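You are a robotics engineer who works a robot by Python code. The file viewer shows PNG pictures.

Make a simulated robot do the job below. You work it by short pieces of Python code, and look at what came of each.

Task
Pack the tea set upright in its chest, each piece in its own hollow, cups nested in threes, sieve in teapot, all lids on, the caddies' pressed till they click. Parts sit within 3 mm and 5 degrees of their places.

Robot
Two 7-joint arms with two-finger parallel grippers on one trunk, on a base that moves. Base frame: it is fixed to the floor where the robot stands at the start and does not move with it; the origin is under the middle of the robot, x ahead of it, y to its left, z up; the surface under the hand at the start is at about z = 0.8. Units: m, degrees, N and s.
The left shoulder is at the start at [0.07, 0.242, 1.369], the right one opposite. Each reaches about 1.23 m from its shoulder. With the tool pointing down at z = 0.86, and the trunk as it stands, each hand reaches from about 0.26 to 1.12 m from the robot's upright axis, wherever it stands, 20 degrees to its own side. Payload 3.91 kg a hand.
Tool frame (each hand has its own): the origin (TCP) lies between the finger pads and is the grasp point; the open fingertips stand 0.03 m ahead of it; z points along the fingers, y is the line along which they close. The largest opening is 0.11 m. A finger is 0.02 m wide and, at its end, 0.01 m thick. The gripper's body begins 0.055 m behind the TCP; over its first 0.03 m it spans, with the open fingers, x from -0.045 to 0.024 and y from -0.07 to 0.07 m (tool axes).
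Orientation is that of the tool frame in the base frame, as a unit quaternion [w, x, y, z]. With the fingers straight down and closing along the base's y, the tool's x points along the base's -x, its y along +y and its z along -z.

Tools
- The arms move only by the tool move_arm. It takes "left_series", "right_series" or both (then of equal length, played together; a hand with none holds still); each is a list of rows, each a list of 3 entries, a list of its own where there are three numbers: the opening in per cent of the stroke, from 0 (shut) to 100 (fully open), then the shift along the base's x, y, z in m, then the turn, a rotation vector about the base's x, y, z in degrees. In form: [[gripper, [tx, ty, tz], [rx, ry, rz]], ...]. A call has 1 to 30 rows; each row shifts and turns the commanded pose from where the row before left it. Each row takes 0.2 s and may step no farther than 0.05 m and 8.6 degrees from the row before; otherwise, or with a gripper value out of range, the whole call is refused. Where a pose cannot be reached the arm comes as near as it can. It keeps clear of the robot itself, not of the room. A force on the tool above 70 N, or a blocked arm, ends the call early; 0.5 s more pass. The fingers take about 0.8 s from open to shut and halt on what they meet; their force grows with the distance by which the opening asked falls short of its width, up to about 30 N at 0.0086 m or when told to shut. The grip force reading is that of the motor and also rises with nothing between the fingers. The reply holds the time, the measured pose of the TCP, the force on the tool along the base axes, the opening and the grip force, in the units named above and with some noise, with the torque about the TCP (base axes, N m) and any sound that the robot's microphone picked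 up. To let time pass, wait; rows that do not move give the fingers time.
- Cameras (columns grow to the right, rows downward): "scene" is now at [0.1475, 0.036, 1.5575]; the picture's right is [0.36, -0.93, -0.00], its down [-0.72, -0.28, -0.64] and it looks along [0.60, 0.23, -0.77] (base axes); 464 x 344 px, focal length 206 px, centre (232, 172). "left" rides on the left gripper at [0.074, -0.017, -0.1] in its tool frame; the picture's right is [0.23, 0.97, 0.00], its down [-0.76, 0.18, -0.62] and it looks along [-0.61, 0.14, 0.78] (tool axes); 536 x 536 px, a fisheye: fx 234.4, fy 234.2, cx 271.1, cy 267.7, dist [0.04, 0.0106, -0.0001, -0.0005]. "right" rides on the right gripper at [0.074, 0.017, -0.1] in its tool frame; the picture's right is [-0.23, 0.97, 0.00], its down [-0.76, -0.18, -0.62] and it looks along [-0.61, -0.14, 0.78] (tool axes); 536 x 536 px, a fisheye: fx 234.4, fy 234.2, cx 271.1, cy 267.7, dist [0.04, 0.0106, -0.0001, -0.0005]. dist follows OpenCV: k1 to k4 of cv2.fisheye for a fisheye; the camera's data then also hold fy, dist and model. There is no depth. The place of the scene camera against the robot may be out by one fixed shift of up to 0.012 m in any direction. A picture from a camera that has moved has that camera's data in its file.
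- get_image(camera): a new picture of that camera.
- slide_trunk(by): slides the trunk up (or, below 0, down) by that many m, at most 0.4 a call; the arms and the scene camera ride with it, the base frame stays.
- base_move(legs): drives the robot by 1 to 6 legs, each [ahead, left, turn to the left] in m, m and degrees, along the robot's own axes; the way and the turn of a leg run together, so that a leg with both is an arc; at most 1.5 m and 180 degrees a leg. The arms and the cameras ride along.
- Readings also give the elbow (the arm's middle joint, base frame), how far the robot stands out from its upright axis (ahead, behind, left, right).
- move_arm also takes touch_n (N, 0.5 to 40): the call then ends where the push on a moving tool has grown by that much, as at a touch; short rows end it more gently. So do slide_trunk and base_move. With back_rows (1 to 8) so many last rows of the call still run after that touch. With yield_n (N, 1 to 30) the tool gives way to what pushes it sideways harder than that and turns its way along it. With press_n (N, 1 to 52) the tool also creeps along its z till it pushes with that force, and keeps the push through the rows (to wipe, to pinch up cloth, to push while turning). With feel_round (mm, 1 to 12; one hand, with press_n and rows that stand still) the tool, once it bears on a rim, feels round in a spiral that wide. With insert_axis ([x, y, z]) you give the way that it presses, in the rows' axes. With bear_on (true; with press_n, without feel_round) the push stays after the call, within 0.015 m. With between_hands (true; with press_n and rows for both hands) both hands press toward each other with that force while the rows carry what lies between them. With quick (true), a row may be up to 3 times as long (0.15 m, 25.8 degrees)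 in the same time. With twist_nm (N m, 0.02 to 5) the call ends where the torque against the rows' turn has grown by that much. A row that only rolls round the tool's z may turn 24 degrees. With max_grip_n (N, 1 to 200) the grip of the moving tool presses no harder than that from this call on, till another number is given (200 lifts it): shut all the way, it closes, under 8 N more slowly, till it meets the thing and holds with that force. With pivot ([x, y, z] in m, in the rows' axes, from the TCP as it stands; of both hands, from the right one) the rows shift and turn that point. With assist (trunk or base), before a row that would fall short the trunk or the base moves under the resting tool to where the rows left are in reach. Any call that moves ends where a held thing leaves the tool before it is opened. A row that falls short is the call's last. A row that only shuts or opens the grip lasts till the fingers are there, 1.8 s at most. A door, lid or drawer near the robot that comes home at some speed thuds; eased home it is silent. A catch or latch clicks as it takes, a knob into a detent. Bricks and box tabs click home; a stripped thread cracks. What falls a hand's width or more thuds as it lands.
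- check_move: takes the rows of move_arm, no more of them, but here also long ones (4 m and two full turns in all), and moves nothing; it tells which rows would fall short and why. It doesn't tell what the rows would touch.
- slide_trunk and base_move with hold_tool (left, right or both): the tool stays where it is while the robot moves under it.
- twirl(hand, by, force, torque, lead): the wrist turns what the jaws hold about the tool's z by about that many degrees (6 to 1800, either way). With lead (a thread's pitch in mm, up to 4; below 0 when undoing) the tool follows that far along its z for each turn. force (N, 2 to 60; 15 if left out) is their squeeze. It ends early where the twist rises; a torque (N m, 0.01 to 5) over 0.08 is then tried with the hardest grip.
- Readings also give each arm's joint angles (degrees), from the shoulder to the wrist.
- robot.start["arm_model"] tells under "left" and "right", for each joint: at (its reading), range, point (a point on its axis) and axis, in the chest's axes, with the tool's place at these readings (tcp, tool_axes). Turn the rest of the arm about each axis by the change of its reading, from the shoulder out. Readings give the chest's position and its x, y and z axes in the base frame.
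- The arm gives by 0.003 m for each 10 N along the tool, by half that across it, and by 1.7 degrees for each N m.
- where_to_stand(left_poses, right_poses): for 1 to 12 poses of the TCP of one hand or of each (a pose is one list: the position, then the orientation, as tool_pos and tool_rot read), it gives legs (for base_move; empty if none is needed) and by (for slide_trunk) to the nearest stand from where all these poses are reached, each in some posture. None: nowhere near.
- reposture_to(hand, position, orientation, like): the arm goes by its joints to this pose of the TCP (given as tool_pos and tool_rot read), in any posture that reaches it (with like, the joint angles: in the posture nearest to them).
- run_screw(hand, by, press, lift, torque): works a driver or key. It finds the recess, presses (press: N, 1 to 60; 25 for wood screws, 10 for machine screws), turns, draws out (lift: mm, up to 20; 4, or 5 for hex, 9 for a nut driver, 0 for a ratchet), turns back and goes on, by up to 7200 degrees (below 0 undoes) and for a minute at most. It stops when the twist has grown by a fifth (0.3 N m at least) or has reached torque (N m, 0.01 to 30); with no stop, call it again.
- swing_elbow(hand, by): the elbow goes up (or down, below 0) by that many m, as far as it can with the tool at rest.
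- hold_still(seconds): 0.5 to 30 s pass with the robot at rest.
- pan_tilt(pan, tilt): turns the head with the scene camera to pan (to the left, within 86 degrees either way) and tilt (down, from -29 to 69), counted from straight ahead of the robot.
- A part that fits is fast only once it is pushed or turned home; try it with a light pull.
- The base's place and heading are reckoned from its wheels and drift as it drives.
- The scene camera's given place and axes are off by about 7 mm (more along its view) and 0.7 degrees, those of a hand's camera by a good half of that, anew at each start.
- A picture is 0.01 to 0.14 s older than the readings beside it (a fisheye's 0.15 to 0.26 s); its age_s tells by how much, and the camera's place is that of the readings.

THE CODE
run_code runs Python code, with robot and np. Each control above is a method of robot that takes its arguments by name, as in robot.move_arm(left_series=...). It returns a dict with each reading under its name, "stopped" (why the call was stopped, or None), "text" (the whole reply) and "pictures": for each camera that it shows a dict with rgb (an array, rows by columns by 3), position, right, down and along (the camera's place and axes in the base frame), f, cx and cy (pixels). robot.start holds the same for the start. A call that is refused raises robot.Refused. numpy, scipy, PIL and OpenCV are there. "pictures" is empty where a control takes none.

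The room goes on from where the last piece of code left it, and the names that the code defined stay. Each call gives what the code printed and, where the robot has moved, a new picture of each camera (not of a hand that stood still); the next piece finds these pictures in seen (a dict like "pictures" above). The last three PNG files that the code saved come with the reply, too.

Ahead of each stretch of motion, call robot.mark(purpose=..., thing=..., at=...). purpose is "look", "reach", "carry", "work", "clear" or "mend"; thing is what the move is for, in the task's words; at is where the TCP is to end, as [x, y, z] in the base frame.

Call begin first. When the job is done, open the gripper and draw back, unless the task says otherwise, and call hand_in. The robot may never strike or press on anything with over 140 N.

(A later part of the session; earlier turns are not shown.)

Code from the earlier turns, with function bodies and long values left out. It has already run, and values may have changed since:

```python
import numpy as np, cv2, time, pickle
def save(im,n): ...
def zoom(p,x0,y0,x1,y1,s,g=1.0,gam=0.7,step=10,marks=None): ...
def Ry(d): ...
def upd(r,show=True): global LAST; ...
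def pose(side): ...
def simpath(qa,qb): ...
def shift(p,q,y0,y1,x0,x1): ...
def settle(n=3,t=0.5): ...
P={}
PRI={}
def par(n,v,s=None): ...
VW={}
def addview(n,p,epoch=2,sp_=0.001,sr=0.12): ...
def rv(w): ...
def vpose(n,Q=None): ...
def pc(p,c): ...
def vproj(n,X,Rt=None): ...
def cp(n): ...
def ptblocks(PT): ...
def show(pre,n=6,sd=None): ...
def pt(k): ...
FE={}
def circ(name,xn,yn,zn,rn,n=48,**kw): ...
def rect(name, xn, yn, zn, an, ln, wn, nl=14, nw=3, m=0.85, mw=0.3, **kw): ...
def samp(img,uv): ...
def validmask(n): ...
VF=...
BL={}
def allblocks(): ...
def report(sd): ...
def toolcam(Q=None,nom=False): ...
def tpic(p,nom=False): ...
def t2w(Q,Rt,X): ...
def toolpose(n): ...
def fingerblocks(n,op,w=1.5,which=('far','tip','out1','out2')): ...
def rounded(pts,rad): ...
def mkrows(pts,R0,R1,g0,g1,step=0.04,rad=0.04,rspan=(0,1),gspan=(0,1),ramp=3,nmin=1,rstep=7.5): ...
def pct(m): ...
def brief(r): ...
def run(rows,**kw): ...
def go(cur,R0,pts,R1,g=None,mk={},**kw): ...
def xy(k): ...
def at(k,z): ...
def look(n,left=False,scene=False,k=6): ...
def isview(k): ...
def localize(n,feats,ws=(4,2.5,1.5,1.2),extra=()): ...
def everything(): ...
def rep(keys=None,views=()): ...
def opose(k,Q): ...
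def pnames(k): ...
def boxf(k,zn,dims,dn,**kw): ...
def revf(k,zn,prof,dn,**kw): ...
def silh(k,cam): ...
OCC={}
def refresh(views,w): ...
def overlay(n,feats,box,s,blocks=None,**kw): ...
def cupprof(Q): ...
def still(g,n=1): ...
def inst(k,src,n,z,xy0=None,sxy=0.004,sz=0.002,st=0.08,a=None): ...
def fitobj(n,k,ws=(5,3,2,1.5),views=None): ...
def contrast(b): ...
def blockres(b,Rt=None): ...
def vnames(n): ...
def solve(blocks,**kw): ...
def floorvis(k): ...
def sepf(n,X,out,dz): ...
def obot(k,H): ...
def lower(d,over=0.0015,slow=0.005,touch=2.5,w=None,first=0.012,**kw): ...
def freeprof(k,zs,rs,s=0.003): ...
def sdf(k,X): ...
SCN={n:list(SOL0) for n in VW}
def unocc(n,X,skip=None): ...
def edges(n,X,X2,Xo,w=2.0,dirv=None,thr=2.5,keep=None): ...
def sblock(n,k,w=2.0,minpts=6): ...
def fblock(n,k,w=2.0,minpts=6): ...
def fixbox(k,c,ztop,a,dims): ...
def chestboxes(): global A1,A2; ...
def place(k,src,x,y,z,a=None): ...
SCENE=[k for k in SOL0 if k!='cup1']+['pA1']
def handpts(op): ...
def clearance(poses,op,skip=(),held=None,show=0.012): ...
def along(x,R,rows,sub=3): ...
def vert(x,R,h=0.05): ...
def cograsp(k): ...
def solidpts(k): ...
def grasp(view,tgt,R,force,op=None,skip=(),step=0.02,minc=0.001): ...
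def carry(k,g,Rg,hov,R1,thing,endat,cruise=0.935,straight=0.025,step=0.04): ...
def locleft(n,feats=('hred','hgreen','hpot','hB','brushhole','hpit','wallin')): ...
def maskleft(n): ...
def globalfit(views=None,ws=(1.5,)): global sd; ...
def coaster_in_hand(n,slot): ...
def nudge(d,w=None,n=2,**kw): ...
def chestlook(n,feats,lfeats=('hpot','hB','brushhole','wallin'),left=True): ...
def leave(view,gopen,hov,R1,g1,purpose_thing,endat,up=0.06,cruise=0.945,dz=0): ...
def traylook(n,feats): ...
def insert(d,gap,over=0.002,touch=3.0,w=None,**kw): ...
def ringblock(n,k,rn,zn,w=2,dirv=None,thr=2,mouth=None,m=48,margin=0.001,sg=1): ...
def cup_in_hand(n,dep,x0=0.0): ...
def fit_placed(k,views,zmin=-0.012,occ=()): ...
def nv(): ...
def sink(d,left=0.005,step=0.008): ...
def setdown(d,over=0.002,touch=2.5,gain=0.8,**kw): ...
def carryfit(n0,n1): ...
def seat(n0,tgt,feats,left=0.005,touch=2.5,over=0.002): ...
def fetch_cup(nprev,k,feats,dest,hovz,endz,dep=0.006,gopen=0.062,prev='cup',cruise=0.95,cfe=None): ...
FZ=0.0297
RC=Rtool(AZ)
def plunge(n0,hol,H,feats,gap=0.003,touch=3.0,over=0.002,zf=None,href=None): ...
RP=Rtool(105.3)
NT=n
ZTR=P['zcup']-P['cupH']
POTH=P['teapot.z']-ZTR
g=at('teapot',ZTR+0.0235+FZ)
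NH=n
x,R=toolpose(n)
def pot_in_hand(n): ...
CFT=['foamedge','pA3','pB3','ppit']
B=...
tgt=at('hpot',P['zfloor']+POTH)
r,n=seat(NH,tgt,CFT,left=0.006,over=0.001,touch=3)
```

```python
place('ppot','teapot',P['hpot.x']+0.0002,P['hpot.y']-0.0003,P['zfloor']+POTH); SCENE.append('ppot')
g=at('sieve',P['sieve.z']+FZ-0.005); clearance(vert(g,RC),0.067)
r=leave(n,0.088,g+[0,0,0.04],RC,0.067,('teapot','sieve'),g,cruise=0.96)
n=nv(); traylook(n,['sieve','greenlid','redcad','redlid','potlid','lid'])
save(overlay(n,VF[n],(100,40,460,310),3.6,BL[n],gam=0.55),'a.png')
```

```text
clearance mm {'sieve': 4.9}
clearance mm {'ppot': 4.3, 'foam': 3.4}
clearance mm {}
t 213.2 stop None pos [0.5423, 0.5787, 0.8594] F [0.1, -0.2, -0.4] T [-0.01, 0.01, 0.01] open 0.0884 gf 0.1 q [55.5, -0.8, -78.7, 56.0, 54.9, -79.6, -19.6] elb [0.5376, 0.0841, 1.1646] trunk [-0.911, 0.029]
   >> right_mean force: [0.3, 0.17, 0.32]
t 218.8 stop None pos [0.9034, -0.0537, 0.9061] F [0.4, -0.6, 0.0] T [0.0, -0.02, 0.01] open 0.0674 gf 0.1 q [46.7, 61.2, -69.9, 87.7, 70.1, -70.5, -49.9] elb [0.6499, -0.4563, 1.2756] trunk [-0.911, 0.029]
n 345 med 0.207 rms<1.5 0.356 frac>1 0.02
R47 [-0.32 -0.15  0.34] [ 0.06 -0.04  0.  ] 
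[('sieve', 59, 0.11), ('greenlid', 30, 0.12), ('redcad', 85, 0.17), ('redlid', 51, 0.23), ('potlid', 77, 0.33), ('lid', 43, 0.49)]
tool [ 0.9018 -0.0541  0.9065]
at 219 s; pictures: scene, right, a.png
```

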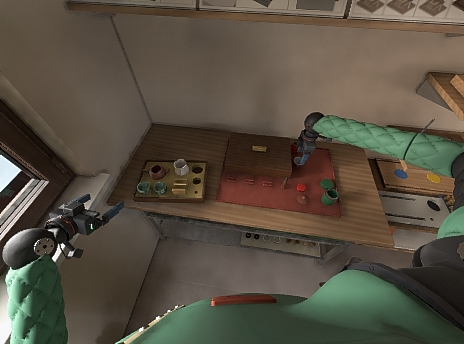

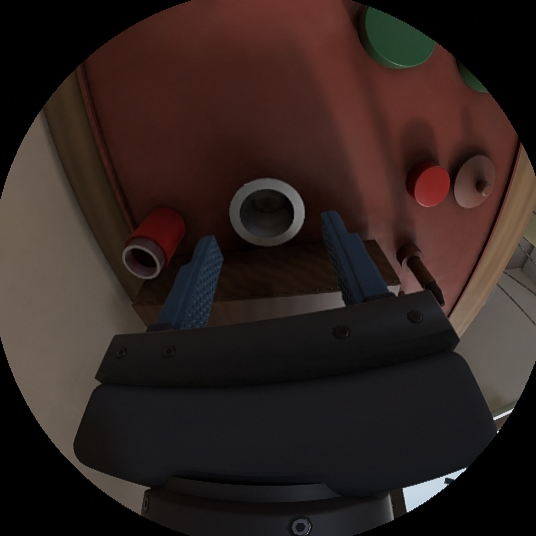

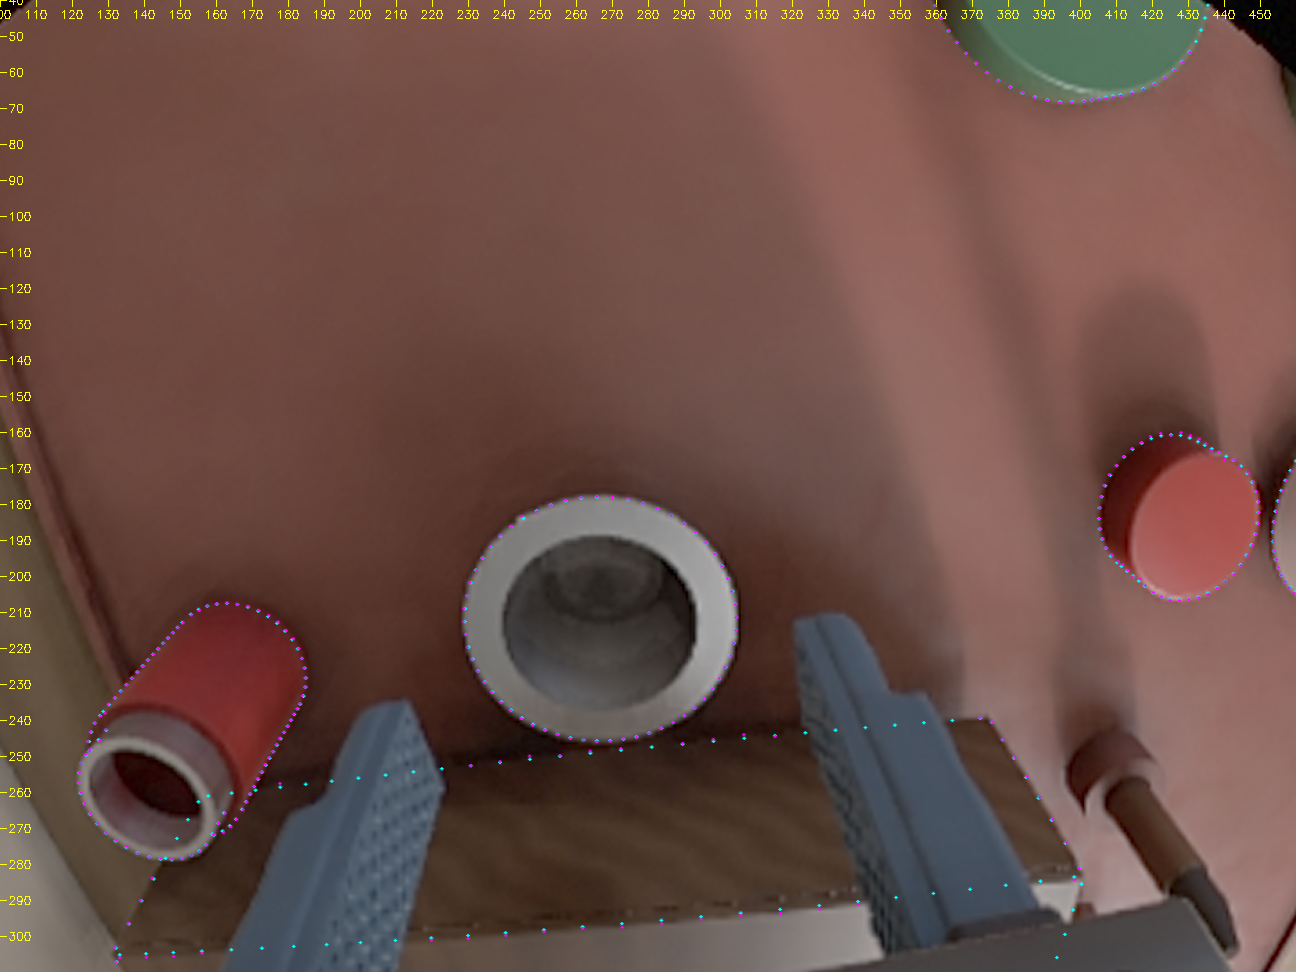

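```python
globalfit([n],(1.5,)); SIVH=P['sieve.z']-ZTR
g=at('sieve',P['sieve.z']+FZ-0.005)
r=grasp(n,g,RC,10)
if r and 0.052<r['right_opening']<0.06:
    r=carry('sieve',g,RC,at('hpot',0.94),RC,'sieve',at('hpot',0.897),cruise=0.975,straight=0.06)
    if r:
        n=nv(); chestlook(n,CFT,('brushhole','wallin','foamedge'))
        x,R=toolpose(n); inst('h','sieve',n,x[2]-FZ+0.005,sxy=0.002,sz=0.001,st=0.03); FE['h'].update(dirv=(-0.5,-1,-1),thr=3,ds=0.002)
        B=fitobj(n,'h',ws=(4,2.5,1.5,1.2),views=[n,'L'+n])
        save(overlay(n,['h','ppot'],(190,120,350,300),6,B,gam=0.5),'b.png')
        save(overlay('L'+n,['h','ppot'],(240,95,335,185),11,B,gam=0.6),'c.png')
```

```text
n 19103 med 0.105 rms<1.5 0.265 frac>1 0.012
clearance mm {'sieve': 4.9}
t 220.6 stop None pos [0.9059, -0.0529, 0.8673] F [-0.6, -0.4, -0.8] T [0.01, -0.02, 0.02] open 0.0674 gf 0.0 q [45.3, 58.8, -70.4, 83.8, 69.2, -68.9, -51.1] elb [0.6507, -0.4407, 1.2588] trunk [-0.911, 0.029]
t 222.0 stop None pos [0.9051, -0.0529, 0.8685] F [-0.5, -0.1, 0.7] T [0.01, 0.0, -0.03] open 0.0556 gf 7.8 q [45.2, 58.9, -70.3, 83.8, 69.3, -68.7, -51.2] elb [0.6496, -0.4404, 1.2583] trunk [-0.911, 0.029]
   >> right_mean force: [0.06, 0.17, 0.03]
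clearance mm {}
t 227.9 stop None pos [0.5448, 0.5754, 0.9396] F [-0.4, -0.8, 0.6] T [0.01, -0.02, 0.05] open 0.0542 gf 8.2 q [58.3, 1.7, -76.5, 64.0, 56.0, -86.3, -16.4] elb [0.5613, 0.0753, 1.1877] trunk [-0.911, 0.029]
n 266 med 0.098 rms<1.5 0.199 frac>1 0.011
R48 [ 1.06  1.05 -0.22] [ 0.04 -0.1   0.09] 
[('foamedge', 35, 0.13), ('pA3', 65, 0.1), ('pB3', 83, 0.08), ('ppit', 83, 0.11)]
n 116 med 0.102 rms<1.5 0.224 frac>1 0.017
LR48 [-0.93  0.7  -0.09] [ 0.16 -0.09  0.09] 
[('brushhole', 19, 0.13), ('wallin', 37, 0.1), ('foamedge', 60, 0.09)]
n 165 med 0.252 rms<1.5 0.341 frac>1 0.0
h top [0.5445 0.576  0.9144] tilt [ 0.7853 -1.3186] in tool [ 0.416   0.3221 25.5464] sd {'h.x': 0.09, 'h.y': 0.09, 'h.z': 0.15, 'h.a': 30.0, 'h.rx': 4.05, 'h.ry': 6.6}
at 228 s; pictures: scene, right, b.png, c.png
```

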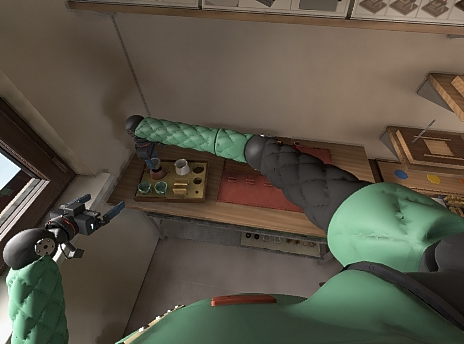

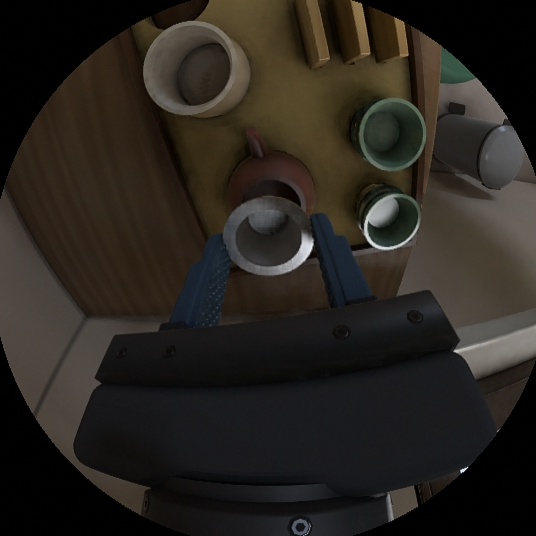

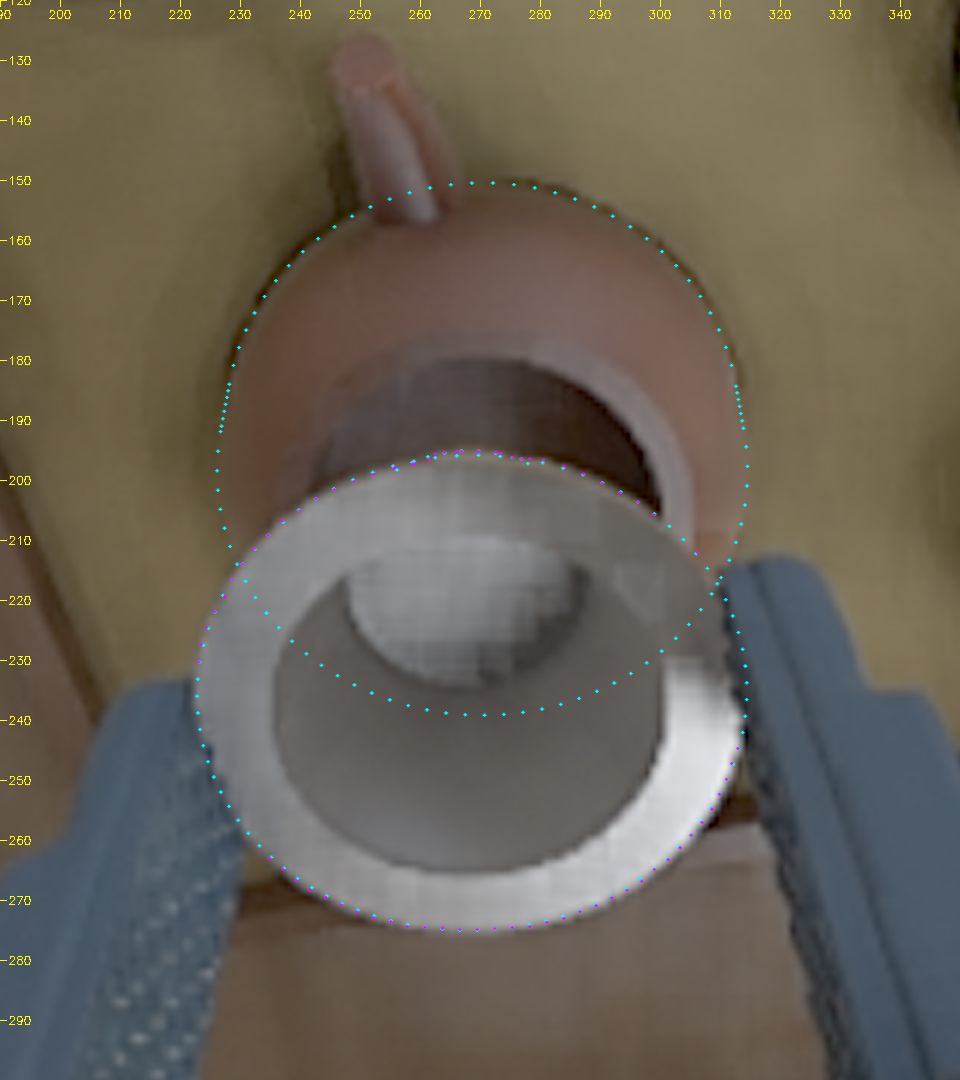

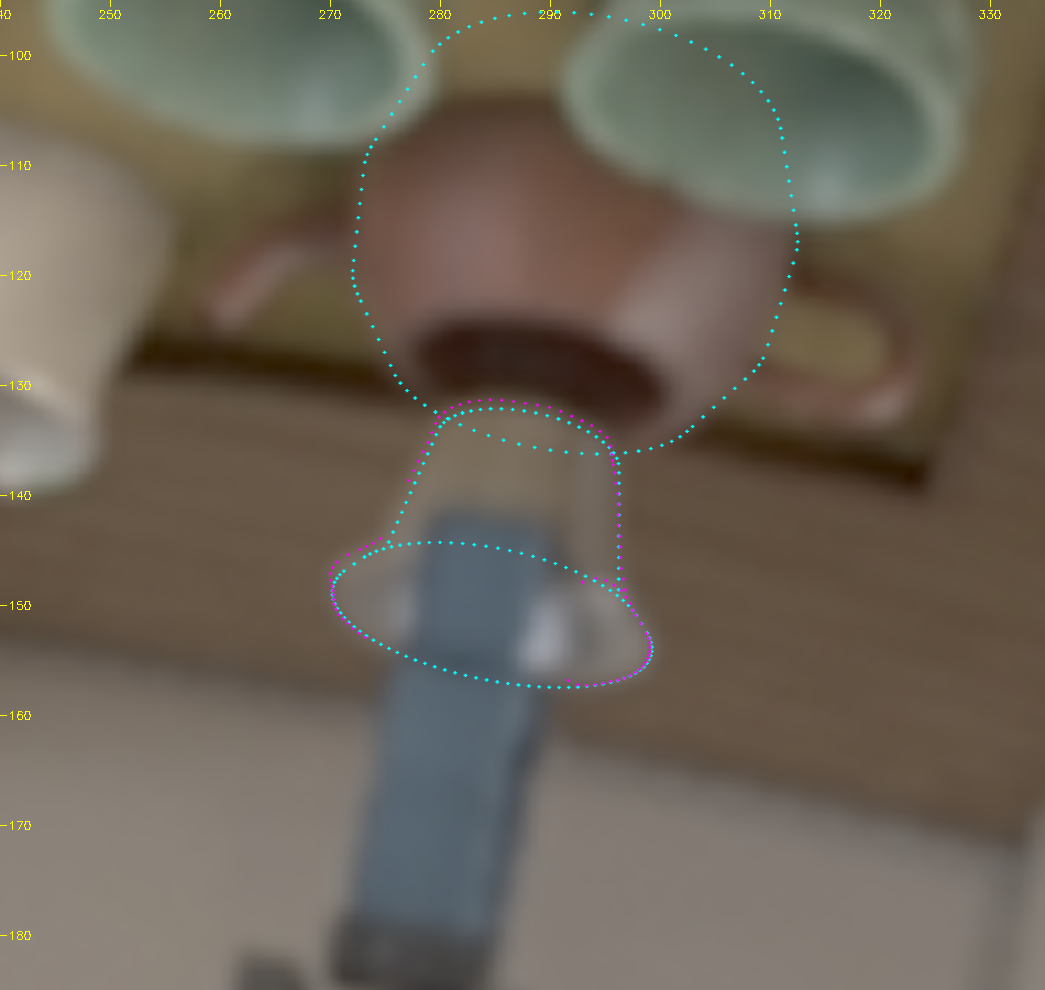

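```python
SCN[n].append('h'); SCN['L'+n].append('h'); PRI['ppot.rx']=(0,0.004); PRI['ppot.ry']=(0,0.004); PRI['ppot.z']=(P['ppot.z'],0.0005); FE['ppot'].update(zmin=-0.03,dirv=None,thr=2)
for w in(2.5,1.5,1.2):
    B=[b for b in (ringblock(n,'ppot','potmouth',None,w,dirv=(1,1,1),thr=3),ringblock('L'+n,'ppot','potmouth',None,w,dirv=(1,1,1),thr=3),sblock(n,'ppot',w)) if b]; solve(B,free=lambda q:q.split('.')[0]=='ppot',verbose=(w==1.2))
print('teapot off',(xy('ppot')-xy('hpot'))*1000,P['ppot.z'],[(b['f'],len(b['uv'])) for b in B])
tgt=np.r_[(xy('ppot')*0.7+xy('hpot')*0.3),P['ppot.z']+0.0048]
r,n=seat(n,tgt,CFT,left=0.006,over=0.0,touch=2)
```

```text
n 76 med 0.232 rms<1.5 0.291 frac>1 0.0
teapot off [ 0.0229 -0.7106] 0.8653961928660578 [('ppotring', 18), ('ppotring', 38), ('ppot', 20)]
to go [ -1.1184   0.1825 -44.1982]
t 229.8 stop None pos [0.5424, 0.5762, 0.9025] F [-0.7, 0.4, -0.7] T [-0.02, 0.0, -0.02] open 0.0542 gf 8.4 q [57.1, 0.5, -77.8, 60.4, 55.5, -83.3, -17.7] elb [0.5498, 0.0796, 1.1792] trunk [-0.911, 0.029]
n 237 med 0.087 rms<1.5 0.186 frac>1 0.004
R49 [-0.01  0.32  0.56] [-0.04 -0.02  0.03] 
[('foamedge', 46, 0.1), ('pA3', 60, 0.09), ('pB3', 73, 0.06), ('ppit', 58, 0.11)]
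rest [ 0.1603 -1.0502 -6.9443]
t 232.0 stop stopped in row 5 (right hand): the force on the tool changed by as much as was asked; the commanded pose now lies on the row's line, as far along as the tool got pos [0.5434, 0.5772, 0.8956] F [-0.5, -0.3, 0.4] T [0.02, -0.02, 0.0] open 0.0542 gf 8.4 q [56.8, 0.4, -77.9, 59.9, 55.3, -82.8, -17.9] elb [0.547, 0.0785, 1.1747] trunk [-0.911, 0.029]
   >> stopped in row 5 (right hand): the force on the tool changed by as much as was asked; the commanded pose now lies on the row's line, as far along as the tool got
went down 7.2 of 6.9
n 233 med 0.1 rms<1.5 0.183 frac>1 0.009
R50 [ 0.52  0.64 -0.89] [-0.08  0.02 -0.02] 
[('foamedge', 43, 0.13), ('pA3', 60, 0.08), ('pB3', 71, 0.08), ('ppit', 59, 0.11)]
off at the end [-0.5613  0.5546  0.781 ] [-0.8, 0.8, 0.6]
at 233 s; pictures: scene, right
```

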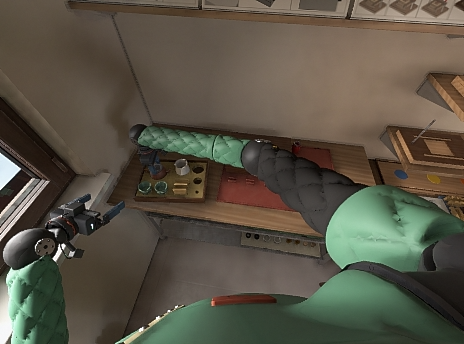

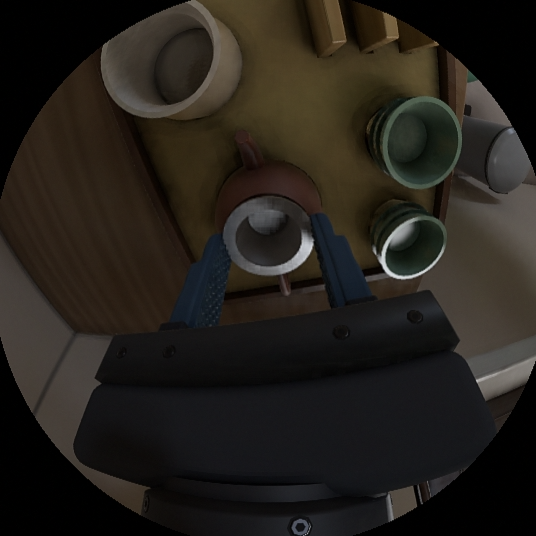

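```python
place('psiv','sieve',P['ppot.x']-0.0003,P['ppot.y']+0.0003,P['ppot.z']+0.0025); SCENE.append('psiv')
g=at('potlid',P['potlid.z']+FZ-0.009); clearance(vert(g,RC),0.028)
r=leave(n,0.063,g+[0,0,0.04],RC,0.028,('sieve','teapot lid'),g,cruise=0.96)
n=nv(); traylook(n,['potlid','redlid','greenlid','greencad'])
save(overlay(n,VF[n],(100,0,400,280),4,BL[n],gam=0.55),'a.png')
save(np.hstack([zoom(VW['R47']['p'],445,145,505,215,9,gam=0.55),zoom(VW['R43']['p'],475,190,530,260,9,gam=0.55)]),'b.png')
```

```text
clearance mm {'potlid': 4.8}
clearance mm {'ppot': 5.0, 'psiv': 2.9}
clearance mm {}
t 233.1 stop None pos [0.5438, 0.5758, 0.896] F [-0.4, 0.1, 0.4] T [0.02, -0.04, -0.04] open 0.063 gf 0.0 q [56.8, 0.5, -77.9, 60.0, 55.3, -82.9, -17.9] elb [0.547, 0.0785, 1.1747] trunk [-0.911, 0.029]
   >> right_mean force: [0.28, -0.04, 0.15]
t 239.0 stop None pos [0.705, -0.1246, 0.893] F [-0.1, -0.2, 0.0] T [-0.02, 0.02, 0.0] open 0.0278 gf 0.1 q [37.0, 73.5, -74.6, 113.2, 60.9, -63.6, -31.3] elb [0.6017, -0.5539, 1.324] trunk [-0.911, 0.029]
n 235 med 0.256 rms<1.5 0.457 frac>1 0.038
R51 [-0.77 -0.18  0.03] [ 0.13  0.19 -0.05] 
[('potlid', 67, 0.3), ('redlid', 51, 0.21), ('greenlid', 50, 0.1), ('greencad', 67, 0.53)]
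tool [ 0.7041 -0.1251  0.8939]
at 240 s; pictures: scene, right, a.png, b.png
```

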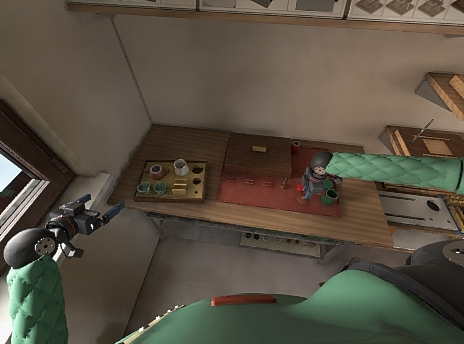

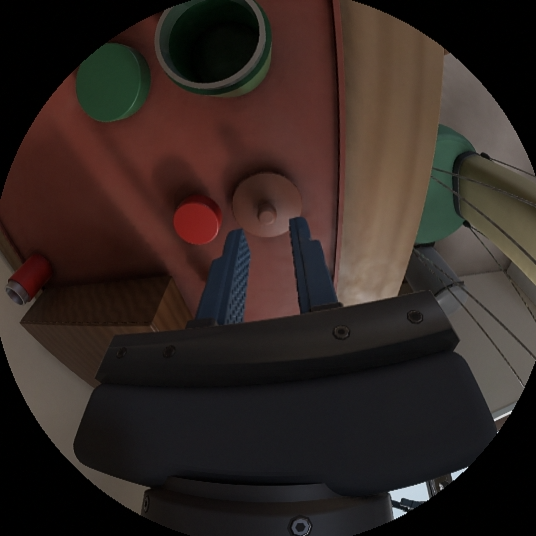

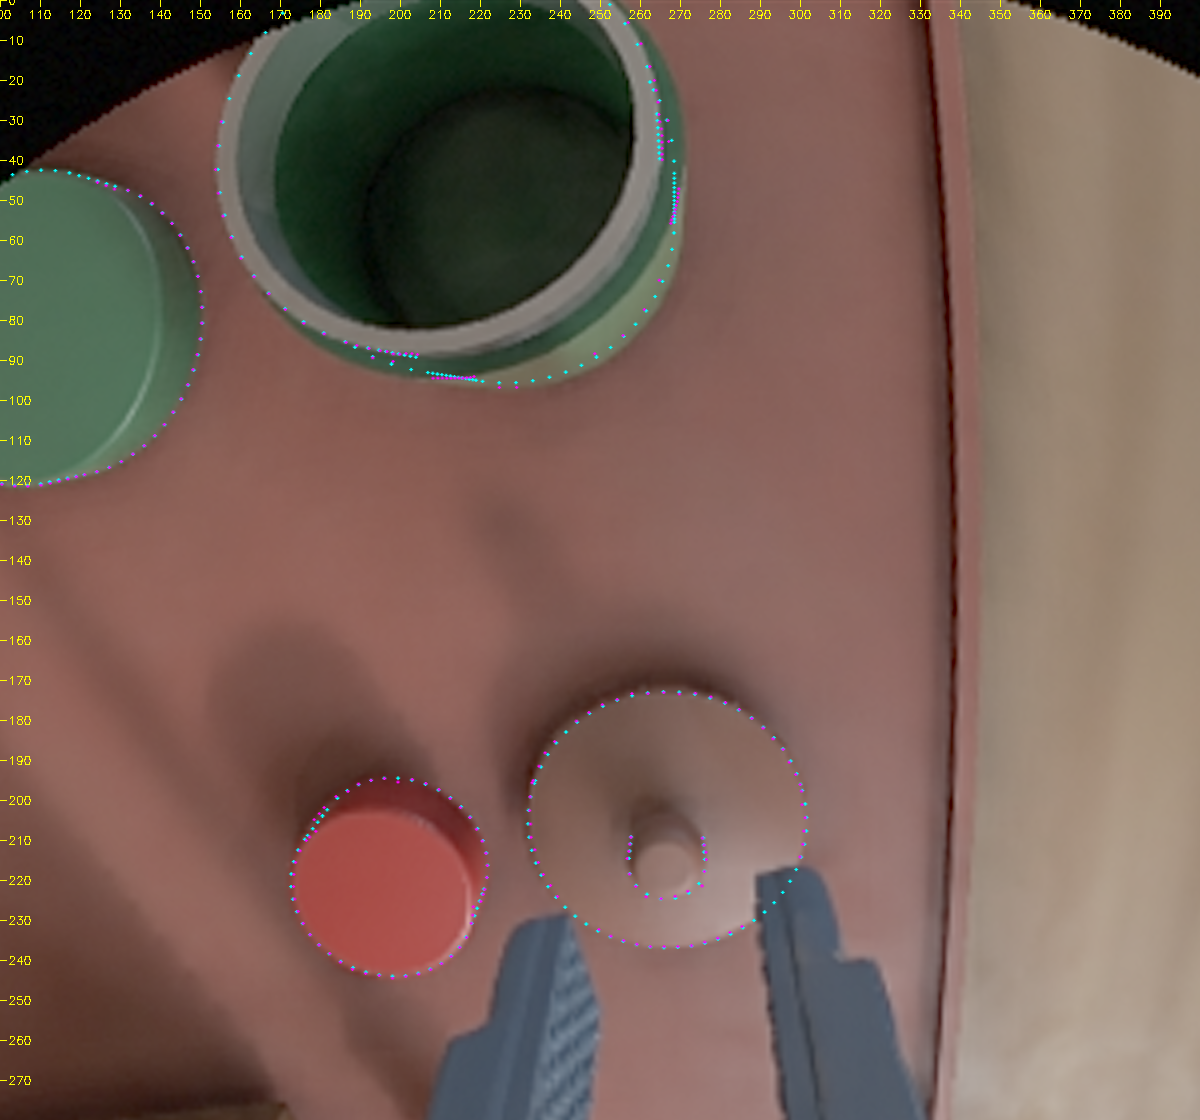

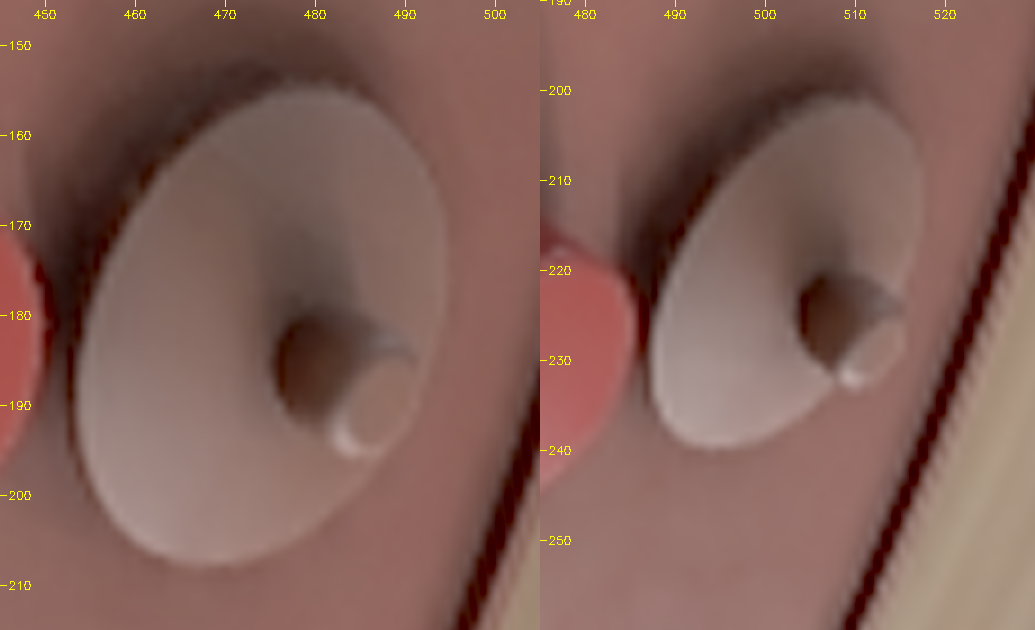

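```python
par('greencad.rb',0.029,0.0005); par('greencad.hn',0.0117,0.001); par('zcadtopgreencad',0.868,0.003)
par('plK2',0.0055,0.001); par('plKC',0.002,0.001)
revf('potlid','potlid.z',lambda Q:[(Q['plR'],-Q['plH']-0.002),(Q['plR'],-Q['plH']),(Q['plK'],-Q['plKH']),(Q['plK'],-Q['plKC']),(Q['plK2'],0)],['plR','plH','plK','plKH','plK2','plKC'],thr=1.5)
P['potlid.z']+=0.0012; P['plH']+=0.0012
tv=[v for v in VF if 'greencad' in VF[v] or 'potlid' in VF[v]]; globalfit(tv,(2.5,1.5,1.2))
for w in(3,2,1.5):
    B=[b for b in (ringblock(v,'potlid','plK','plKH',w,dirv=(1,1,1),thr=3,m=32) for v in('R47','R43','R39','R35')) if b]; solve(B,free=lambda k:k=='plKH',verbose=False)
rep(['greencad','zcadtopgreencad','potlid','plR','plH','plK','plK2','plKC','redcad','zcadtopredcad','redlid','greenlid','redlidH','greenlidH','ztray'],[n]); print(P['plKH'],toolpose(n)[0])
save(overlay(n,VF[n],(100,0,400,280),4,BL[n],gam=0.55),'a.png')
save(overlay('R47',['potlid'],(445,145,505,215),12,B,gam=0.55),'b.png')
```

```text
n 20322 med 0.106 rms<1.5 0.296 frac>1 0.039
n 20252 med 0.105 rms<1.5 0.291 frac>1 0.023
n 20130 med 0.104 rms<1.5 0.266 frac>1 0.012
mright [ 1.02 -1.89  0.43] [-0.08  0.28 -0.13] ('+-', array([0.1 , 0.43, 0.5 , 0.02, 0.03, 0.03]))
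R51 [-0.95 -0.1   0.02] [ 0.1   0.08 -0.06] 
{'redlid.x': (762.14, 0.31), 'redlid.y': (-103.72, 0.37), 'redlid.z': (823.4, 0.64), 'redlid.r': (19.87, 0.05), 'redlidH': (16.51, 0.25), 'greenlid.x': (835.35, 0.37), 'greenlid.y': (-214.33, 0.41), 'greenlid.z': (823.16, 0.64), 'greenlid.r': (28.96, 0.05), 'greenlidH': (15.59, 0.24), 'greencad.x': (749.74, 0.36), 'greencad.y': (-232.56, 0.41), 'greencad.z': (869.47, 0.65), 'greencad.r': (25.94, 0.06), 'greencad.rb': (28.74, 0.05), 'greencad.hn': (11.44, 0.47), 'zcadtopgreencad': (866.32, 0.29), 'redcad.x': (998.86, 0.37), 'redcad.y': (-10.89, 0.41), 'redcad.z': (869.96, 0.65), 'redcad.r': (16.88, 0.11), 'redcad.rb': (20.12, 0.06), 'redcad.hn': (11.23, 0.45), 'zcadtopredcad': (866.04, 0.26), 'potlid.x': (705.27, 0.31), 'potlid.y': (-124.24, 0.37), 'potlid.z': (834.71, 0.75), 'plR': (28.15, 0.04), 'plH': (17.66, 0.43), 'plK': (7.28, 0.07), 'plK2': (6.39, 0.36), 'plKC': (1.89, 0.51)}
0.01029635022020061 [ 0.7041 -0.1251  0.8938]
at 240 s; pictures: a.png, b.png
```

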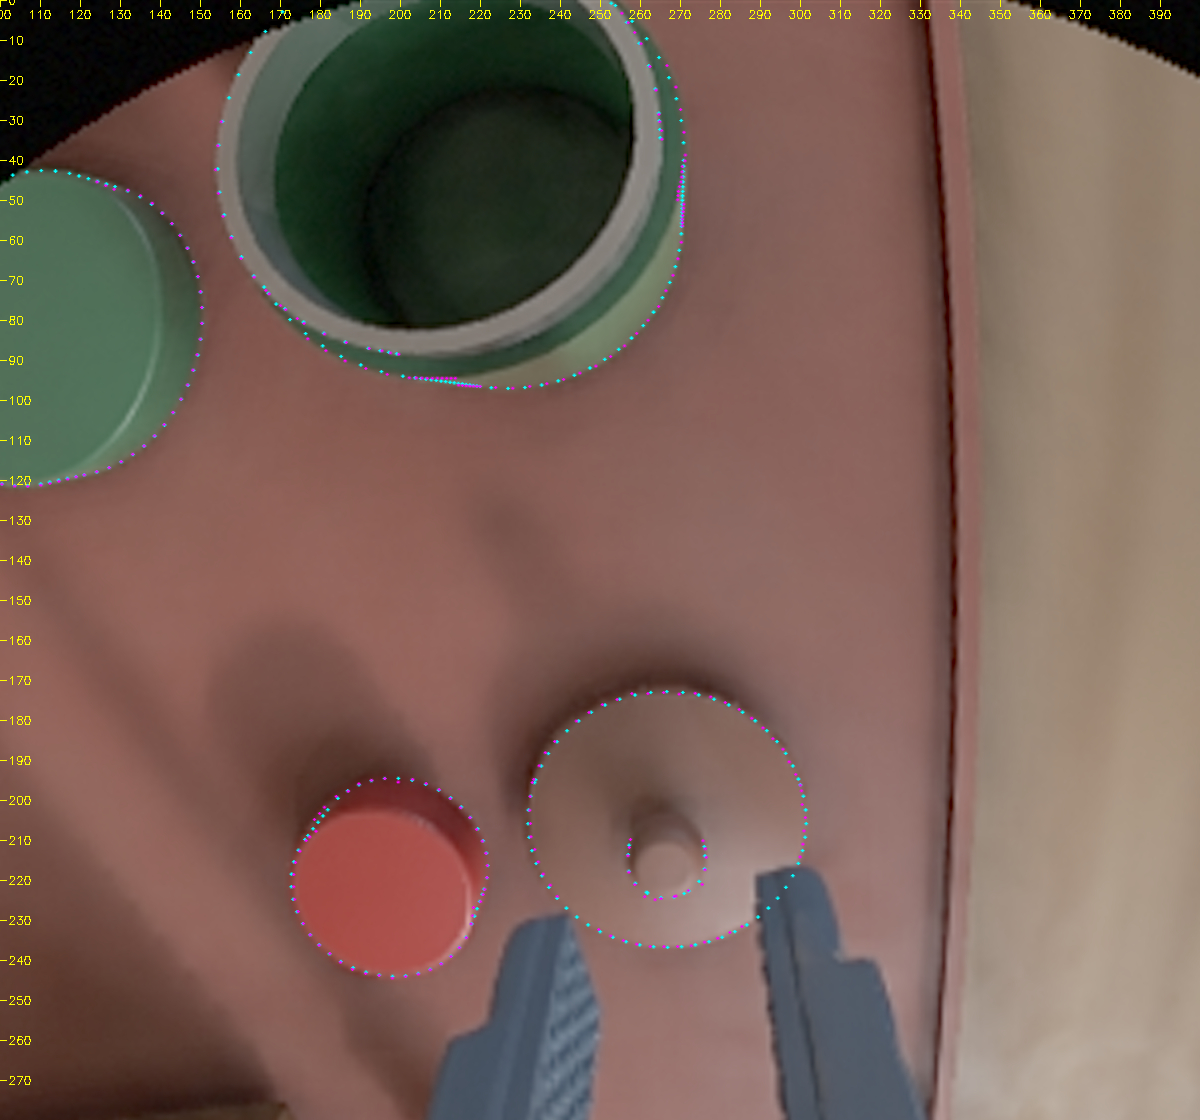

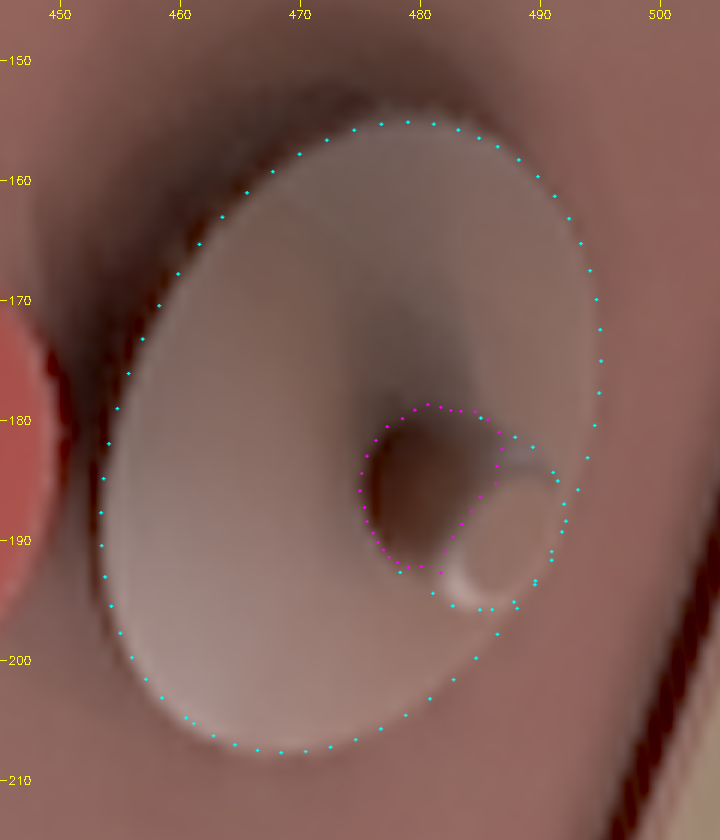

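```python
P['plKH']=0.012; ZTR=P['zcup']-P['cupH']; PLH=P['potlid.z']-ZTR; print(PLH)
par('sivri',0.0205); 
for w in(3,1.5):
    B=[b for b in (ringblock(v,'sieve','sivri',None,w,dirv=(1,1,1),thr=4) for v in('R47','R35','R0')) if b]; solve(B,free=lambda k:k=='sivri',verbose=False)
print('sieve opening r',P['sivri'])
g=at('potlid',P['potlid.z']+FZ-0.009)
r=grasp(n,g,RC,15)
if r and 0.010<r['right_opening']<0.017:
    r=carry('potlid',g,RC,at('hpot',0.935),RC,'teapot lid',at('hpot',0.91),cruise=0.965,straight=0.04)
    if r:
        n=nv(); chestlook(n,CFT,('brushhole','wallin','foamedge'))
        x,R=toolpose(n); inst('h','potlid',n,x[2]-FZ+0.009,sxy=0.002,sz=0.001,st=0.02); FE['h'].update(dirv=None,thr=3,ds=0.002)
        save(overlay(n,['h','psiv'],(200,130,340,280),7,gam=0.5),'b.png')
        save(overlay('L'+n,['h','psiv'],(250,105,325,180),14,gam=0.6),'c.png')
```

```text
0.027852338911251162
sieve opening r 0.02070363956073763
clearance mm {'potlid': 4.4}
t 240.4 stop None pos [0.7072, -0.1254, 0.8573] F [0.2, -0.1, 0.2] T [0.01, -0.04, 0.0] open 0.0278 gf 0.1 q [35.3, 71.2, -75.3, 110.0, 58.5, -61.7, -31.1] elb [0.605, -0.5491, 1.3031] trunk [-0.911, 0.029]
t 241.7 stop None pos [0.7068, -0.1249, 0.8567] F [-0.9, -0.3, 0.3] T [-0.02, -0.01, 0.01] open 0.0136 gf 14.6 q [35.3, 71.3, -75.3, 110.1, 58.5, -61.4, -31.2] elb [0.6018, -0.5455, 1.3073] trunk [-0.911, 0.029]
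   >> right_mean force: [0.17, 0.28, 0.17]
clearance mm {}
t 247.6 stop None pos [0.544, 0.5772, 0.9343] F [0.0, -0.1, -0.9] T [-0.01, -0.01, 0.0] open 0.0136 gf 14.8 q [58.1, 1.7, -76.7, 63.8, 55.6, -85.6, -16.3] elb [0.5633, 0.0709, 1.1845] trunk [-0.911, 0.029]
n 274 med 0.074 rms<1.5 0.145 frac>1 0.004
R52 [-0.24 -0.21 -0.02] [-0.04 -0.    0.1 ] 
[('foamedge', 48, 0.12), ('pA3', 63, 0.06), ('pB3', 81, 0.07), ('ppit', 82, 0.08)]
n 117 med 0.08 rms<1.5 0.235 frac>1 0.017
LR52 [-0.94  0.   -0.09] [ 0.09 -0.07  0.02] 
[('brushhole', 19, 0.08), ('wallin', 38, 0.1), ('foamedge', 60, 0.07)]
at 248 s; pictures: scene, right, b.png, c.png
```

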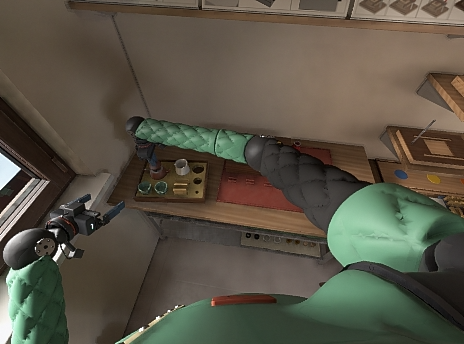

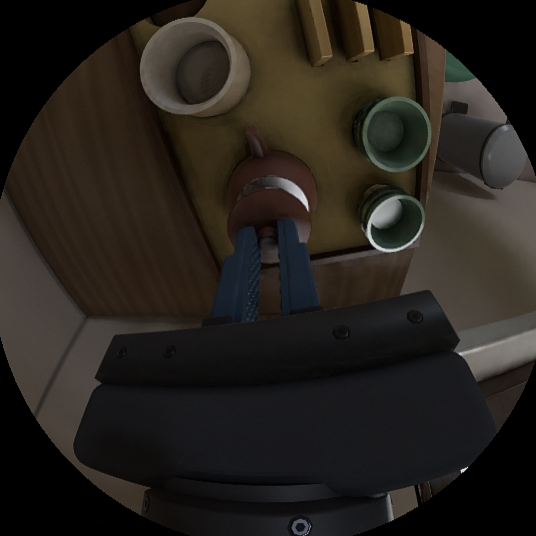

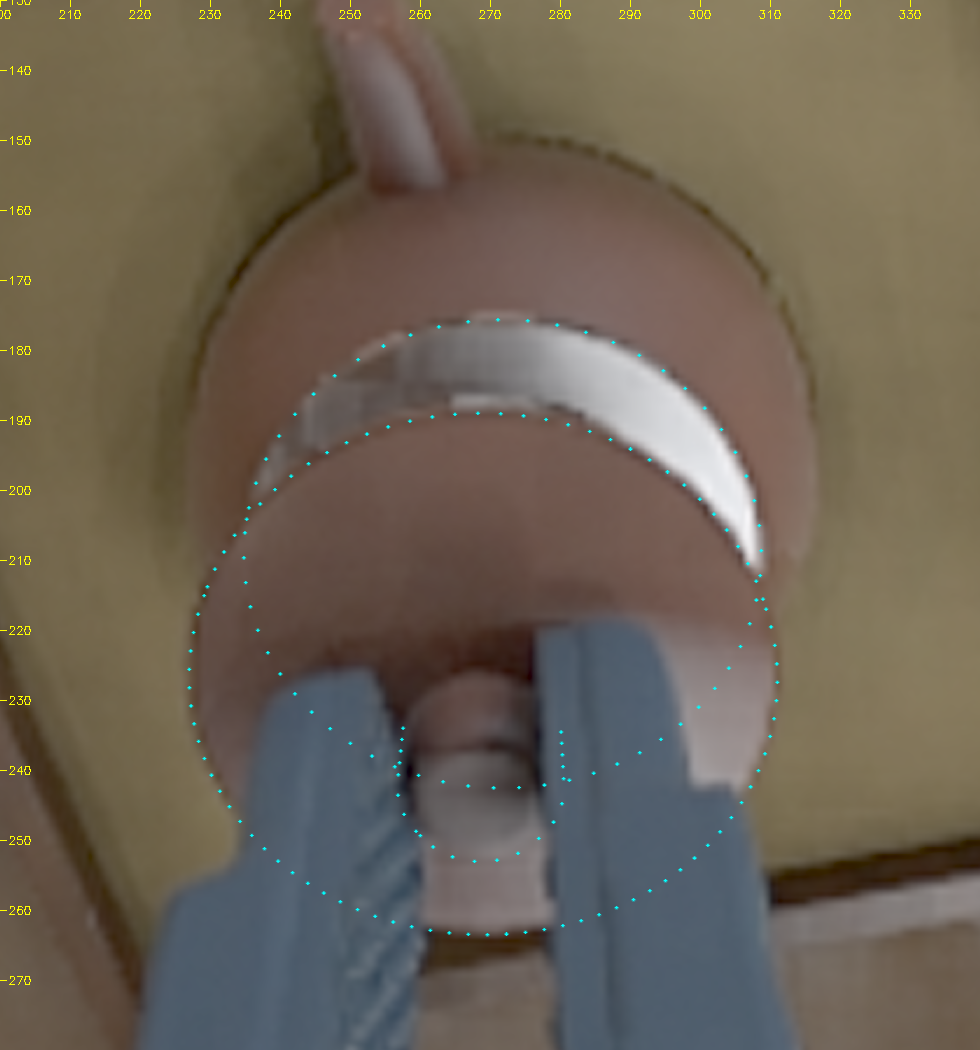

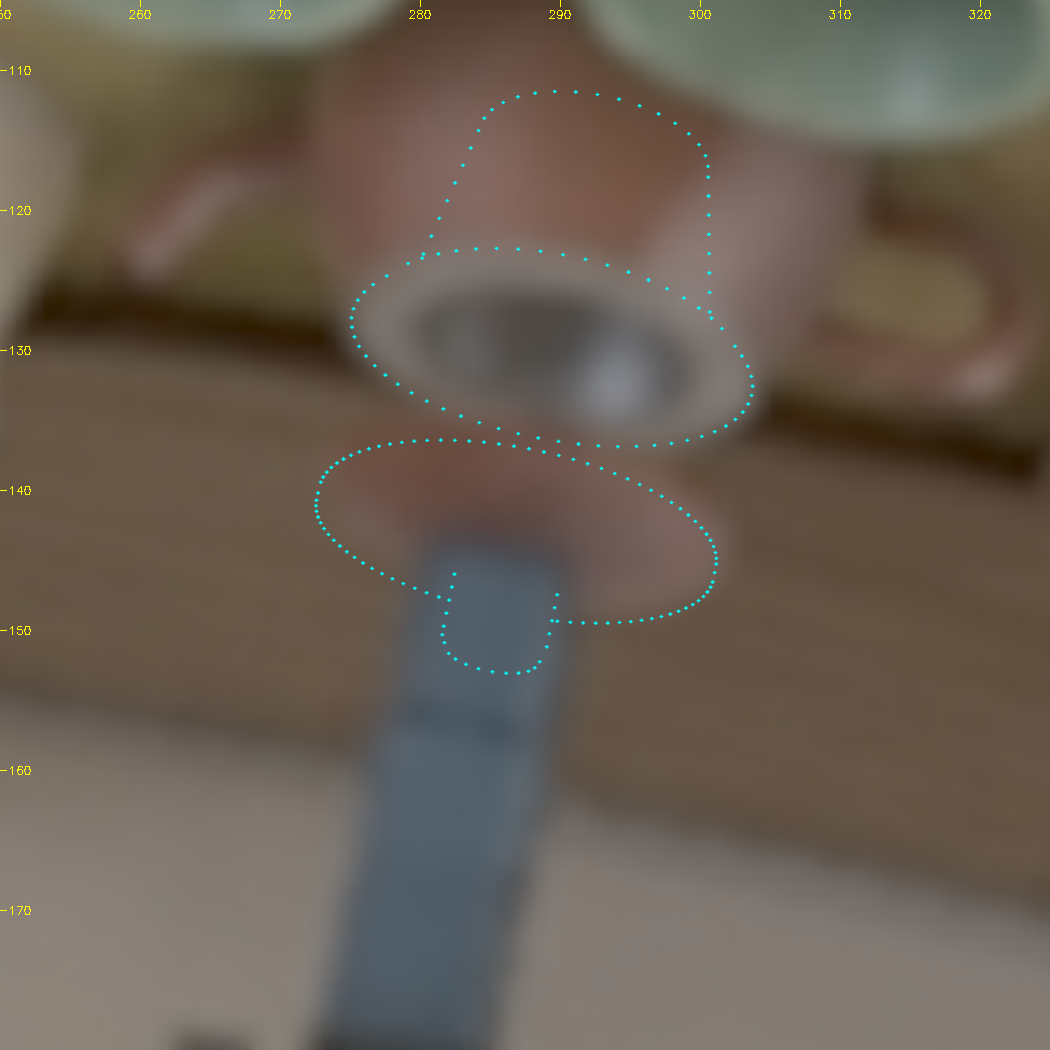

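```python
inst('h','potlid',n,x[2]-FZ+0.008,sxy=0.002,sz=0.001,st=0.02); F=FE['h']; F['ds']=0.002
for w in(3,2,1.5,1.2):
    F.update(dirv=None,thr=2.5); B=[sblock(n,'h',w)]
    F.update(dirv=(-1,0,-0.5),thr=1.5); OCC[('L'+n,'h')]=lambda uv,X: uv[:,1]>139; B+=[sblock('L'+n,'h',min(w,2))]; B=[b for b in B if b]
    solve(B,free=lambda q:q.split('.')[0]=='h',verbose=(w==1.2))
R_,t=opose('h',P); print('top',t,'tilt',np.degrees([P['h.rx'],P['h.ry']]),'in tool',(t-x)@R*1000,[(b['f'],len(b['uv']),round(float(np.median(np.abs(blockres(b)))),2)) for b in B])
SCN[n].append('h'); SCN['L'+n].append('h'); PRI['psiv.rx']=(0,0.005); PRI['psiv.ry']=(0,0.005); FE['psiv'].update(zmin=-0.004,dirv=(0,-1,-1),thr=3,ds=0.002)
for v in(n,'L'+n): SCN[v].remove('ppot')
for w in(2,1.5,1.2):
    B2=[b for b in (sblock(n,'psiv',w),sblock('L'+n,'psiv',w),ringblock('L'+n,'psiv','sivri',None,w,dirv=(1,1,1),thr=3)) if b]; solve(B2,free=lambda q:q.split('.')[0]=='psiv',verbose=(w==1.2))
print('sieve',opose('psiv',P)[1],(xy('psiv')-xy('hpot'))*1000,'pot',opose('ppot',P)[1])
save(overlay(n,['h','psiv'],(200,130,340,280),7,B+B2,gam=0.5),'b.png')
save(overlay('L'+n,['h','psiv'],(250,105,325,180),14,B+B2,gam=0.6),'c.png')
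```

```text
n 108 med 0.269 rms<1.5 0.526 frac>1 0.083
top [0.5446 0.5768 0.9124] tilt [ 0.8019 -0.7726] in tool [-0.0258  0.3654 22.6923] [('h', 64, 0.55), ('h', 44, 0.11)]
n 147 med 0.157 rms<1.5 0.324 frac>1 0.014
sieve [0.5435 0.5768 0.867 ] [0.1498 0.128 ] pot [0.5434 0.576  0.8654]
at 248 s; pictures: b.png, c.png
```

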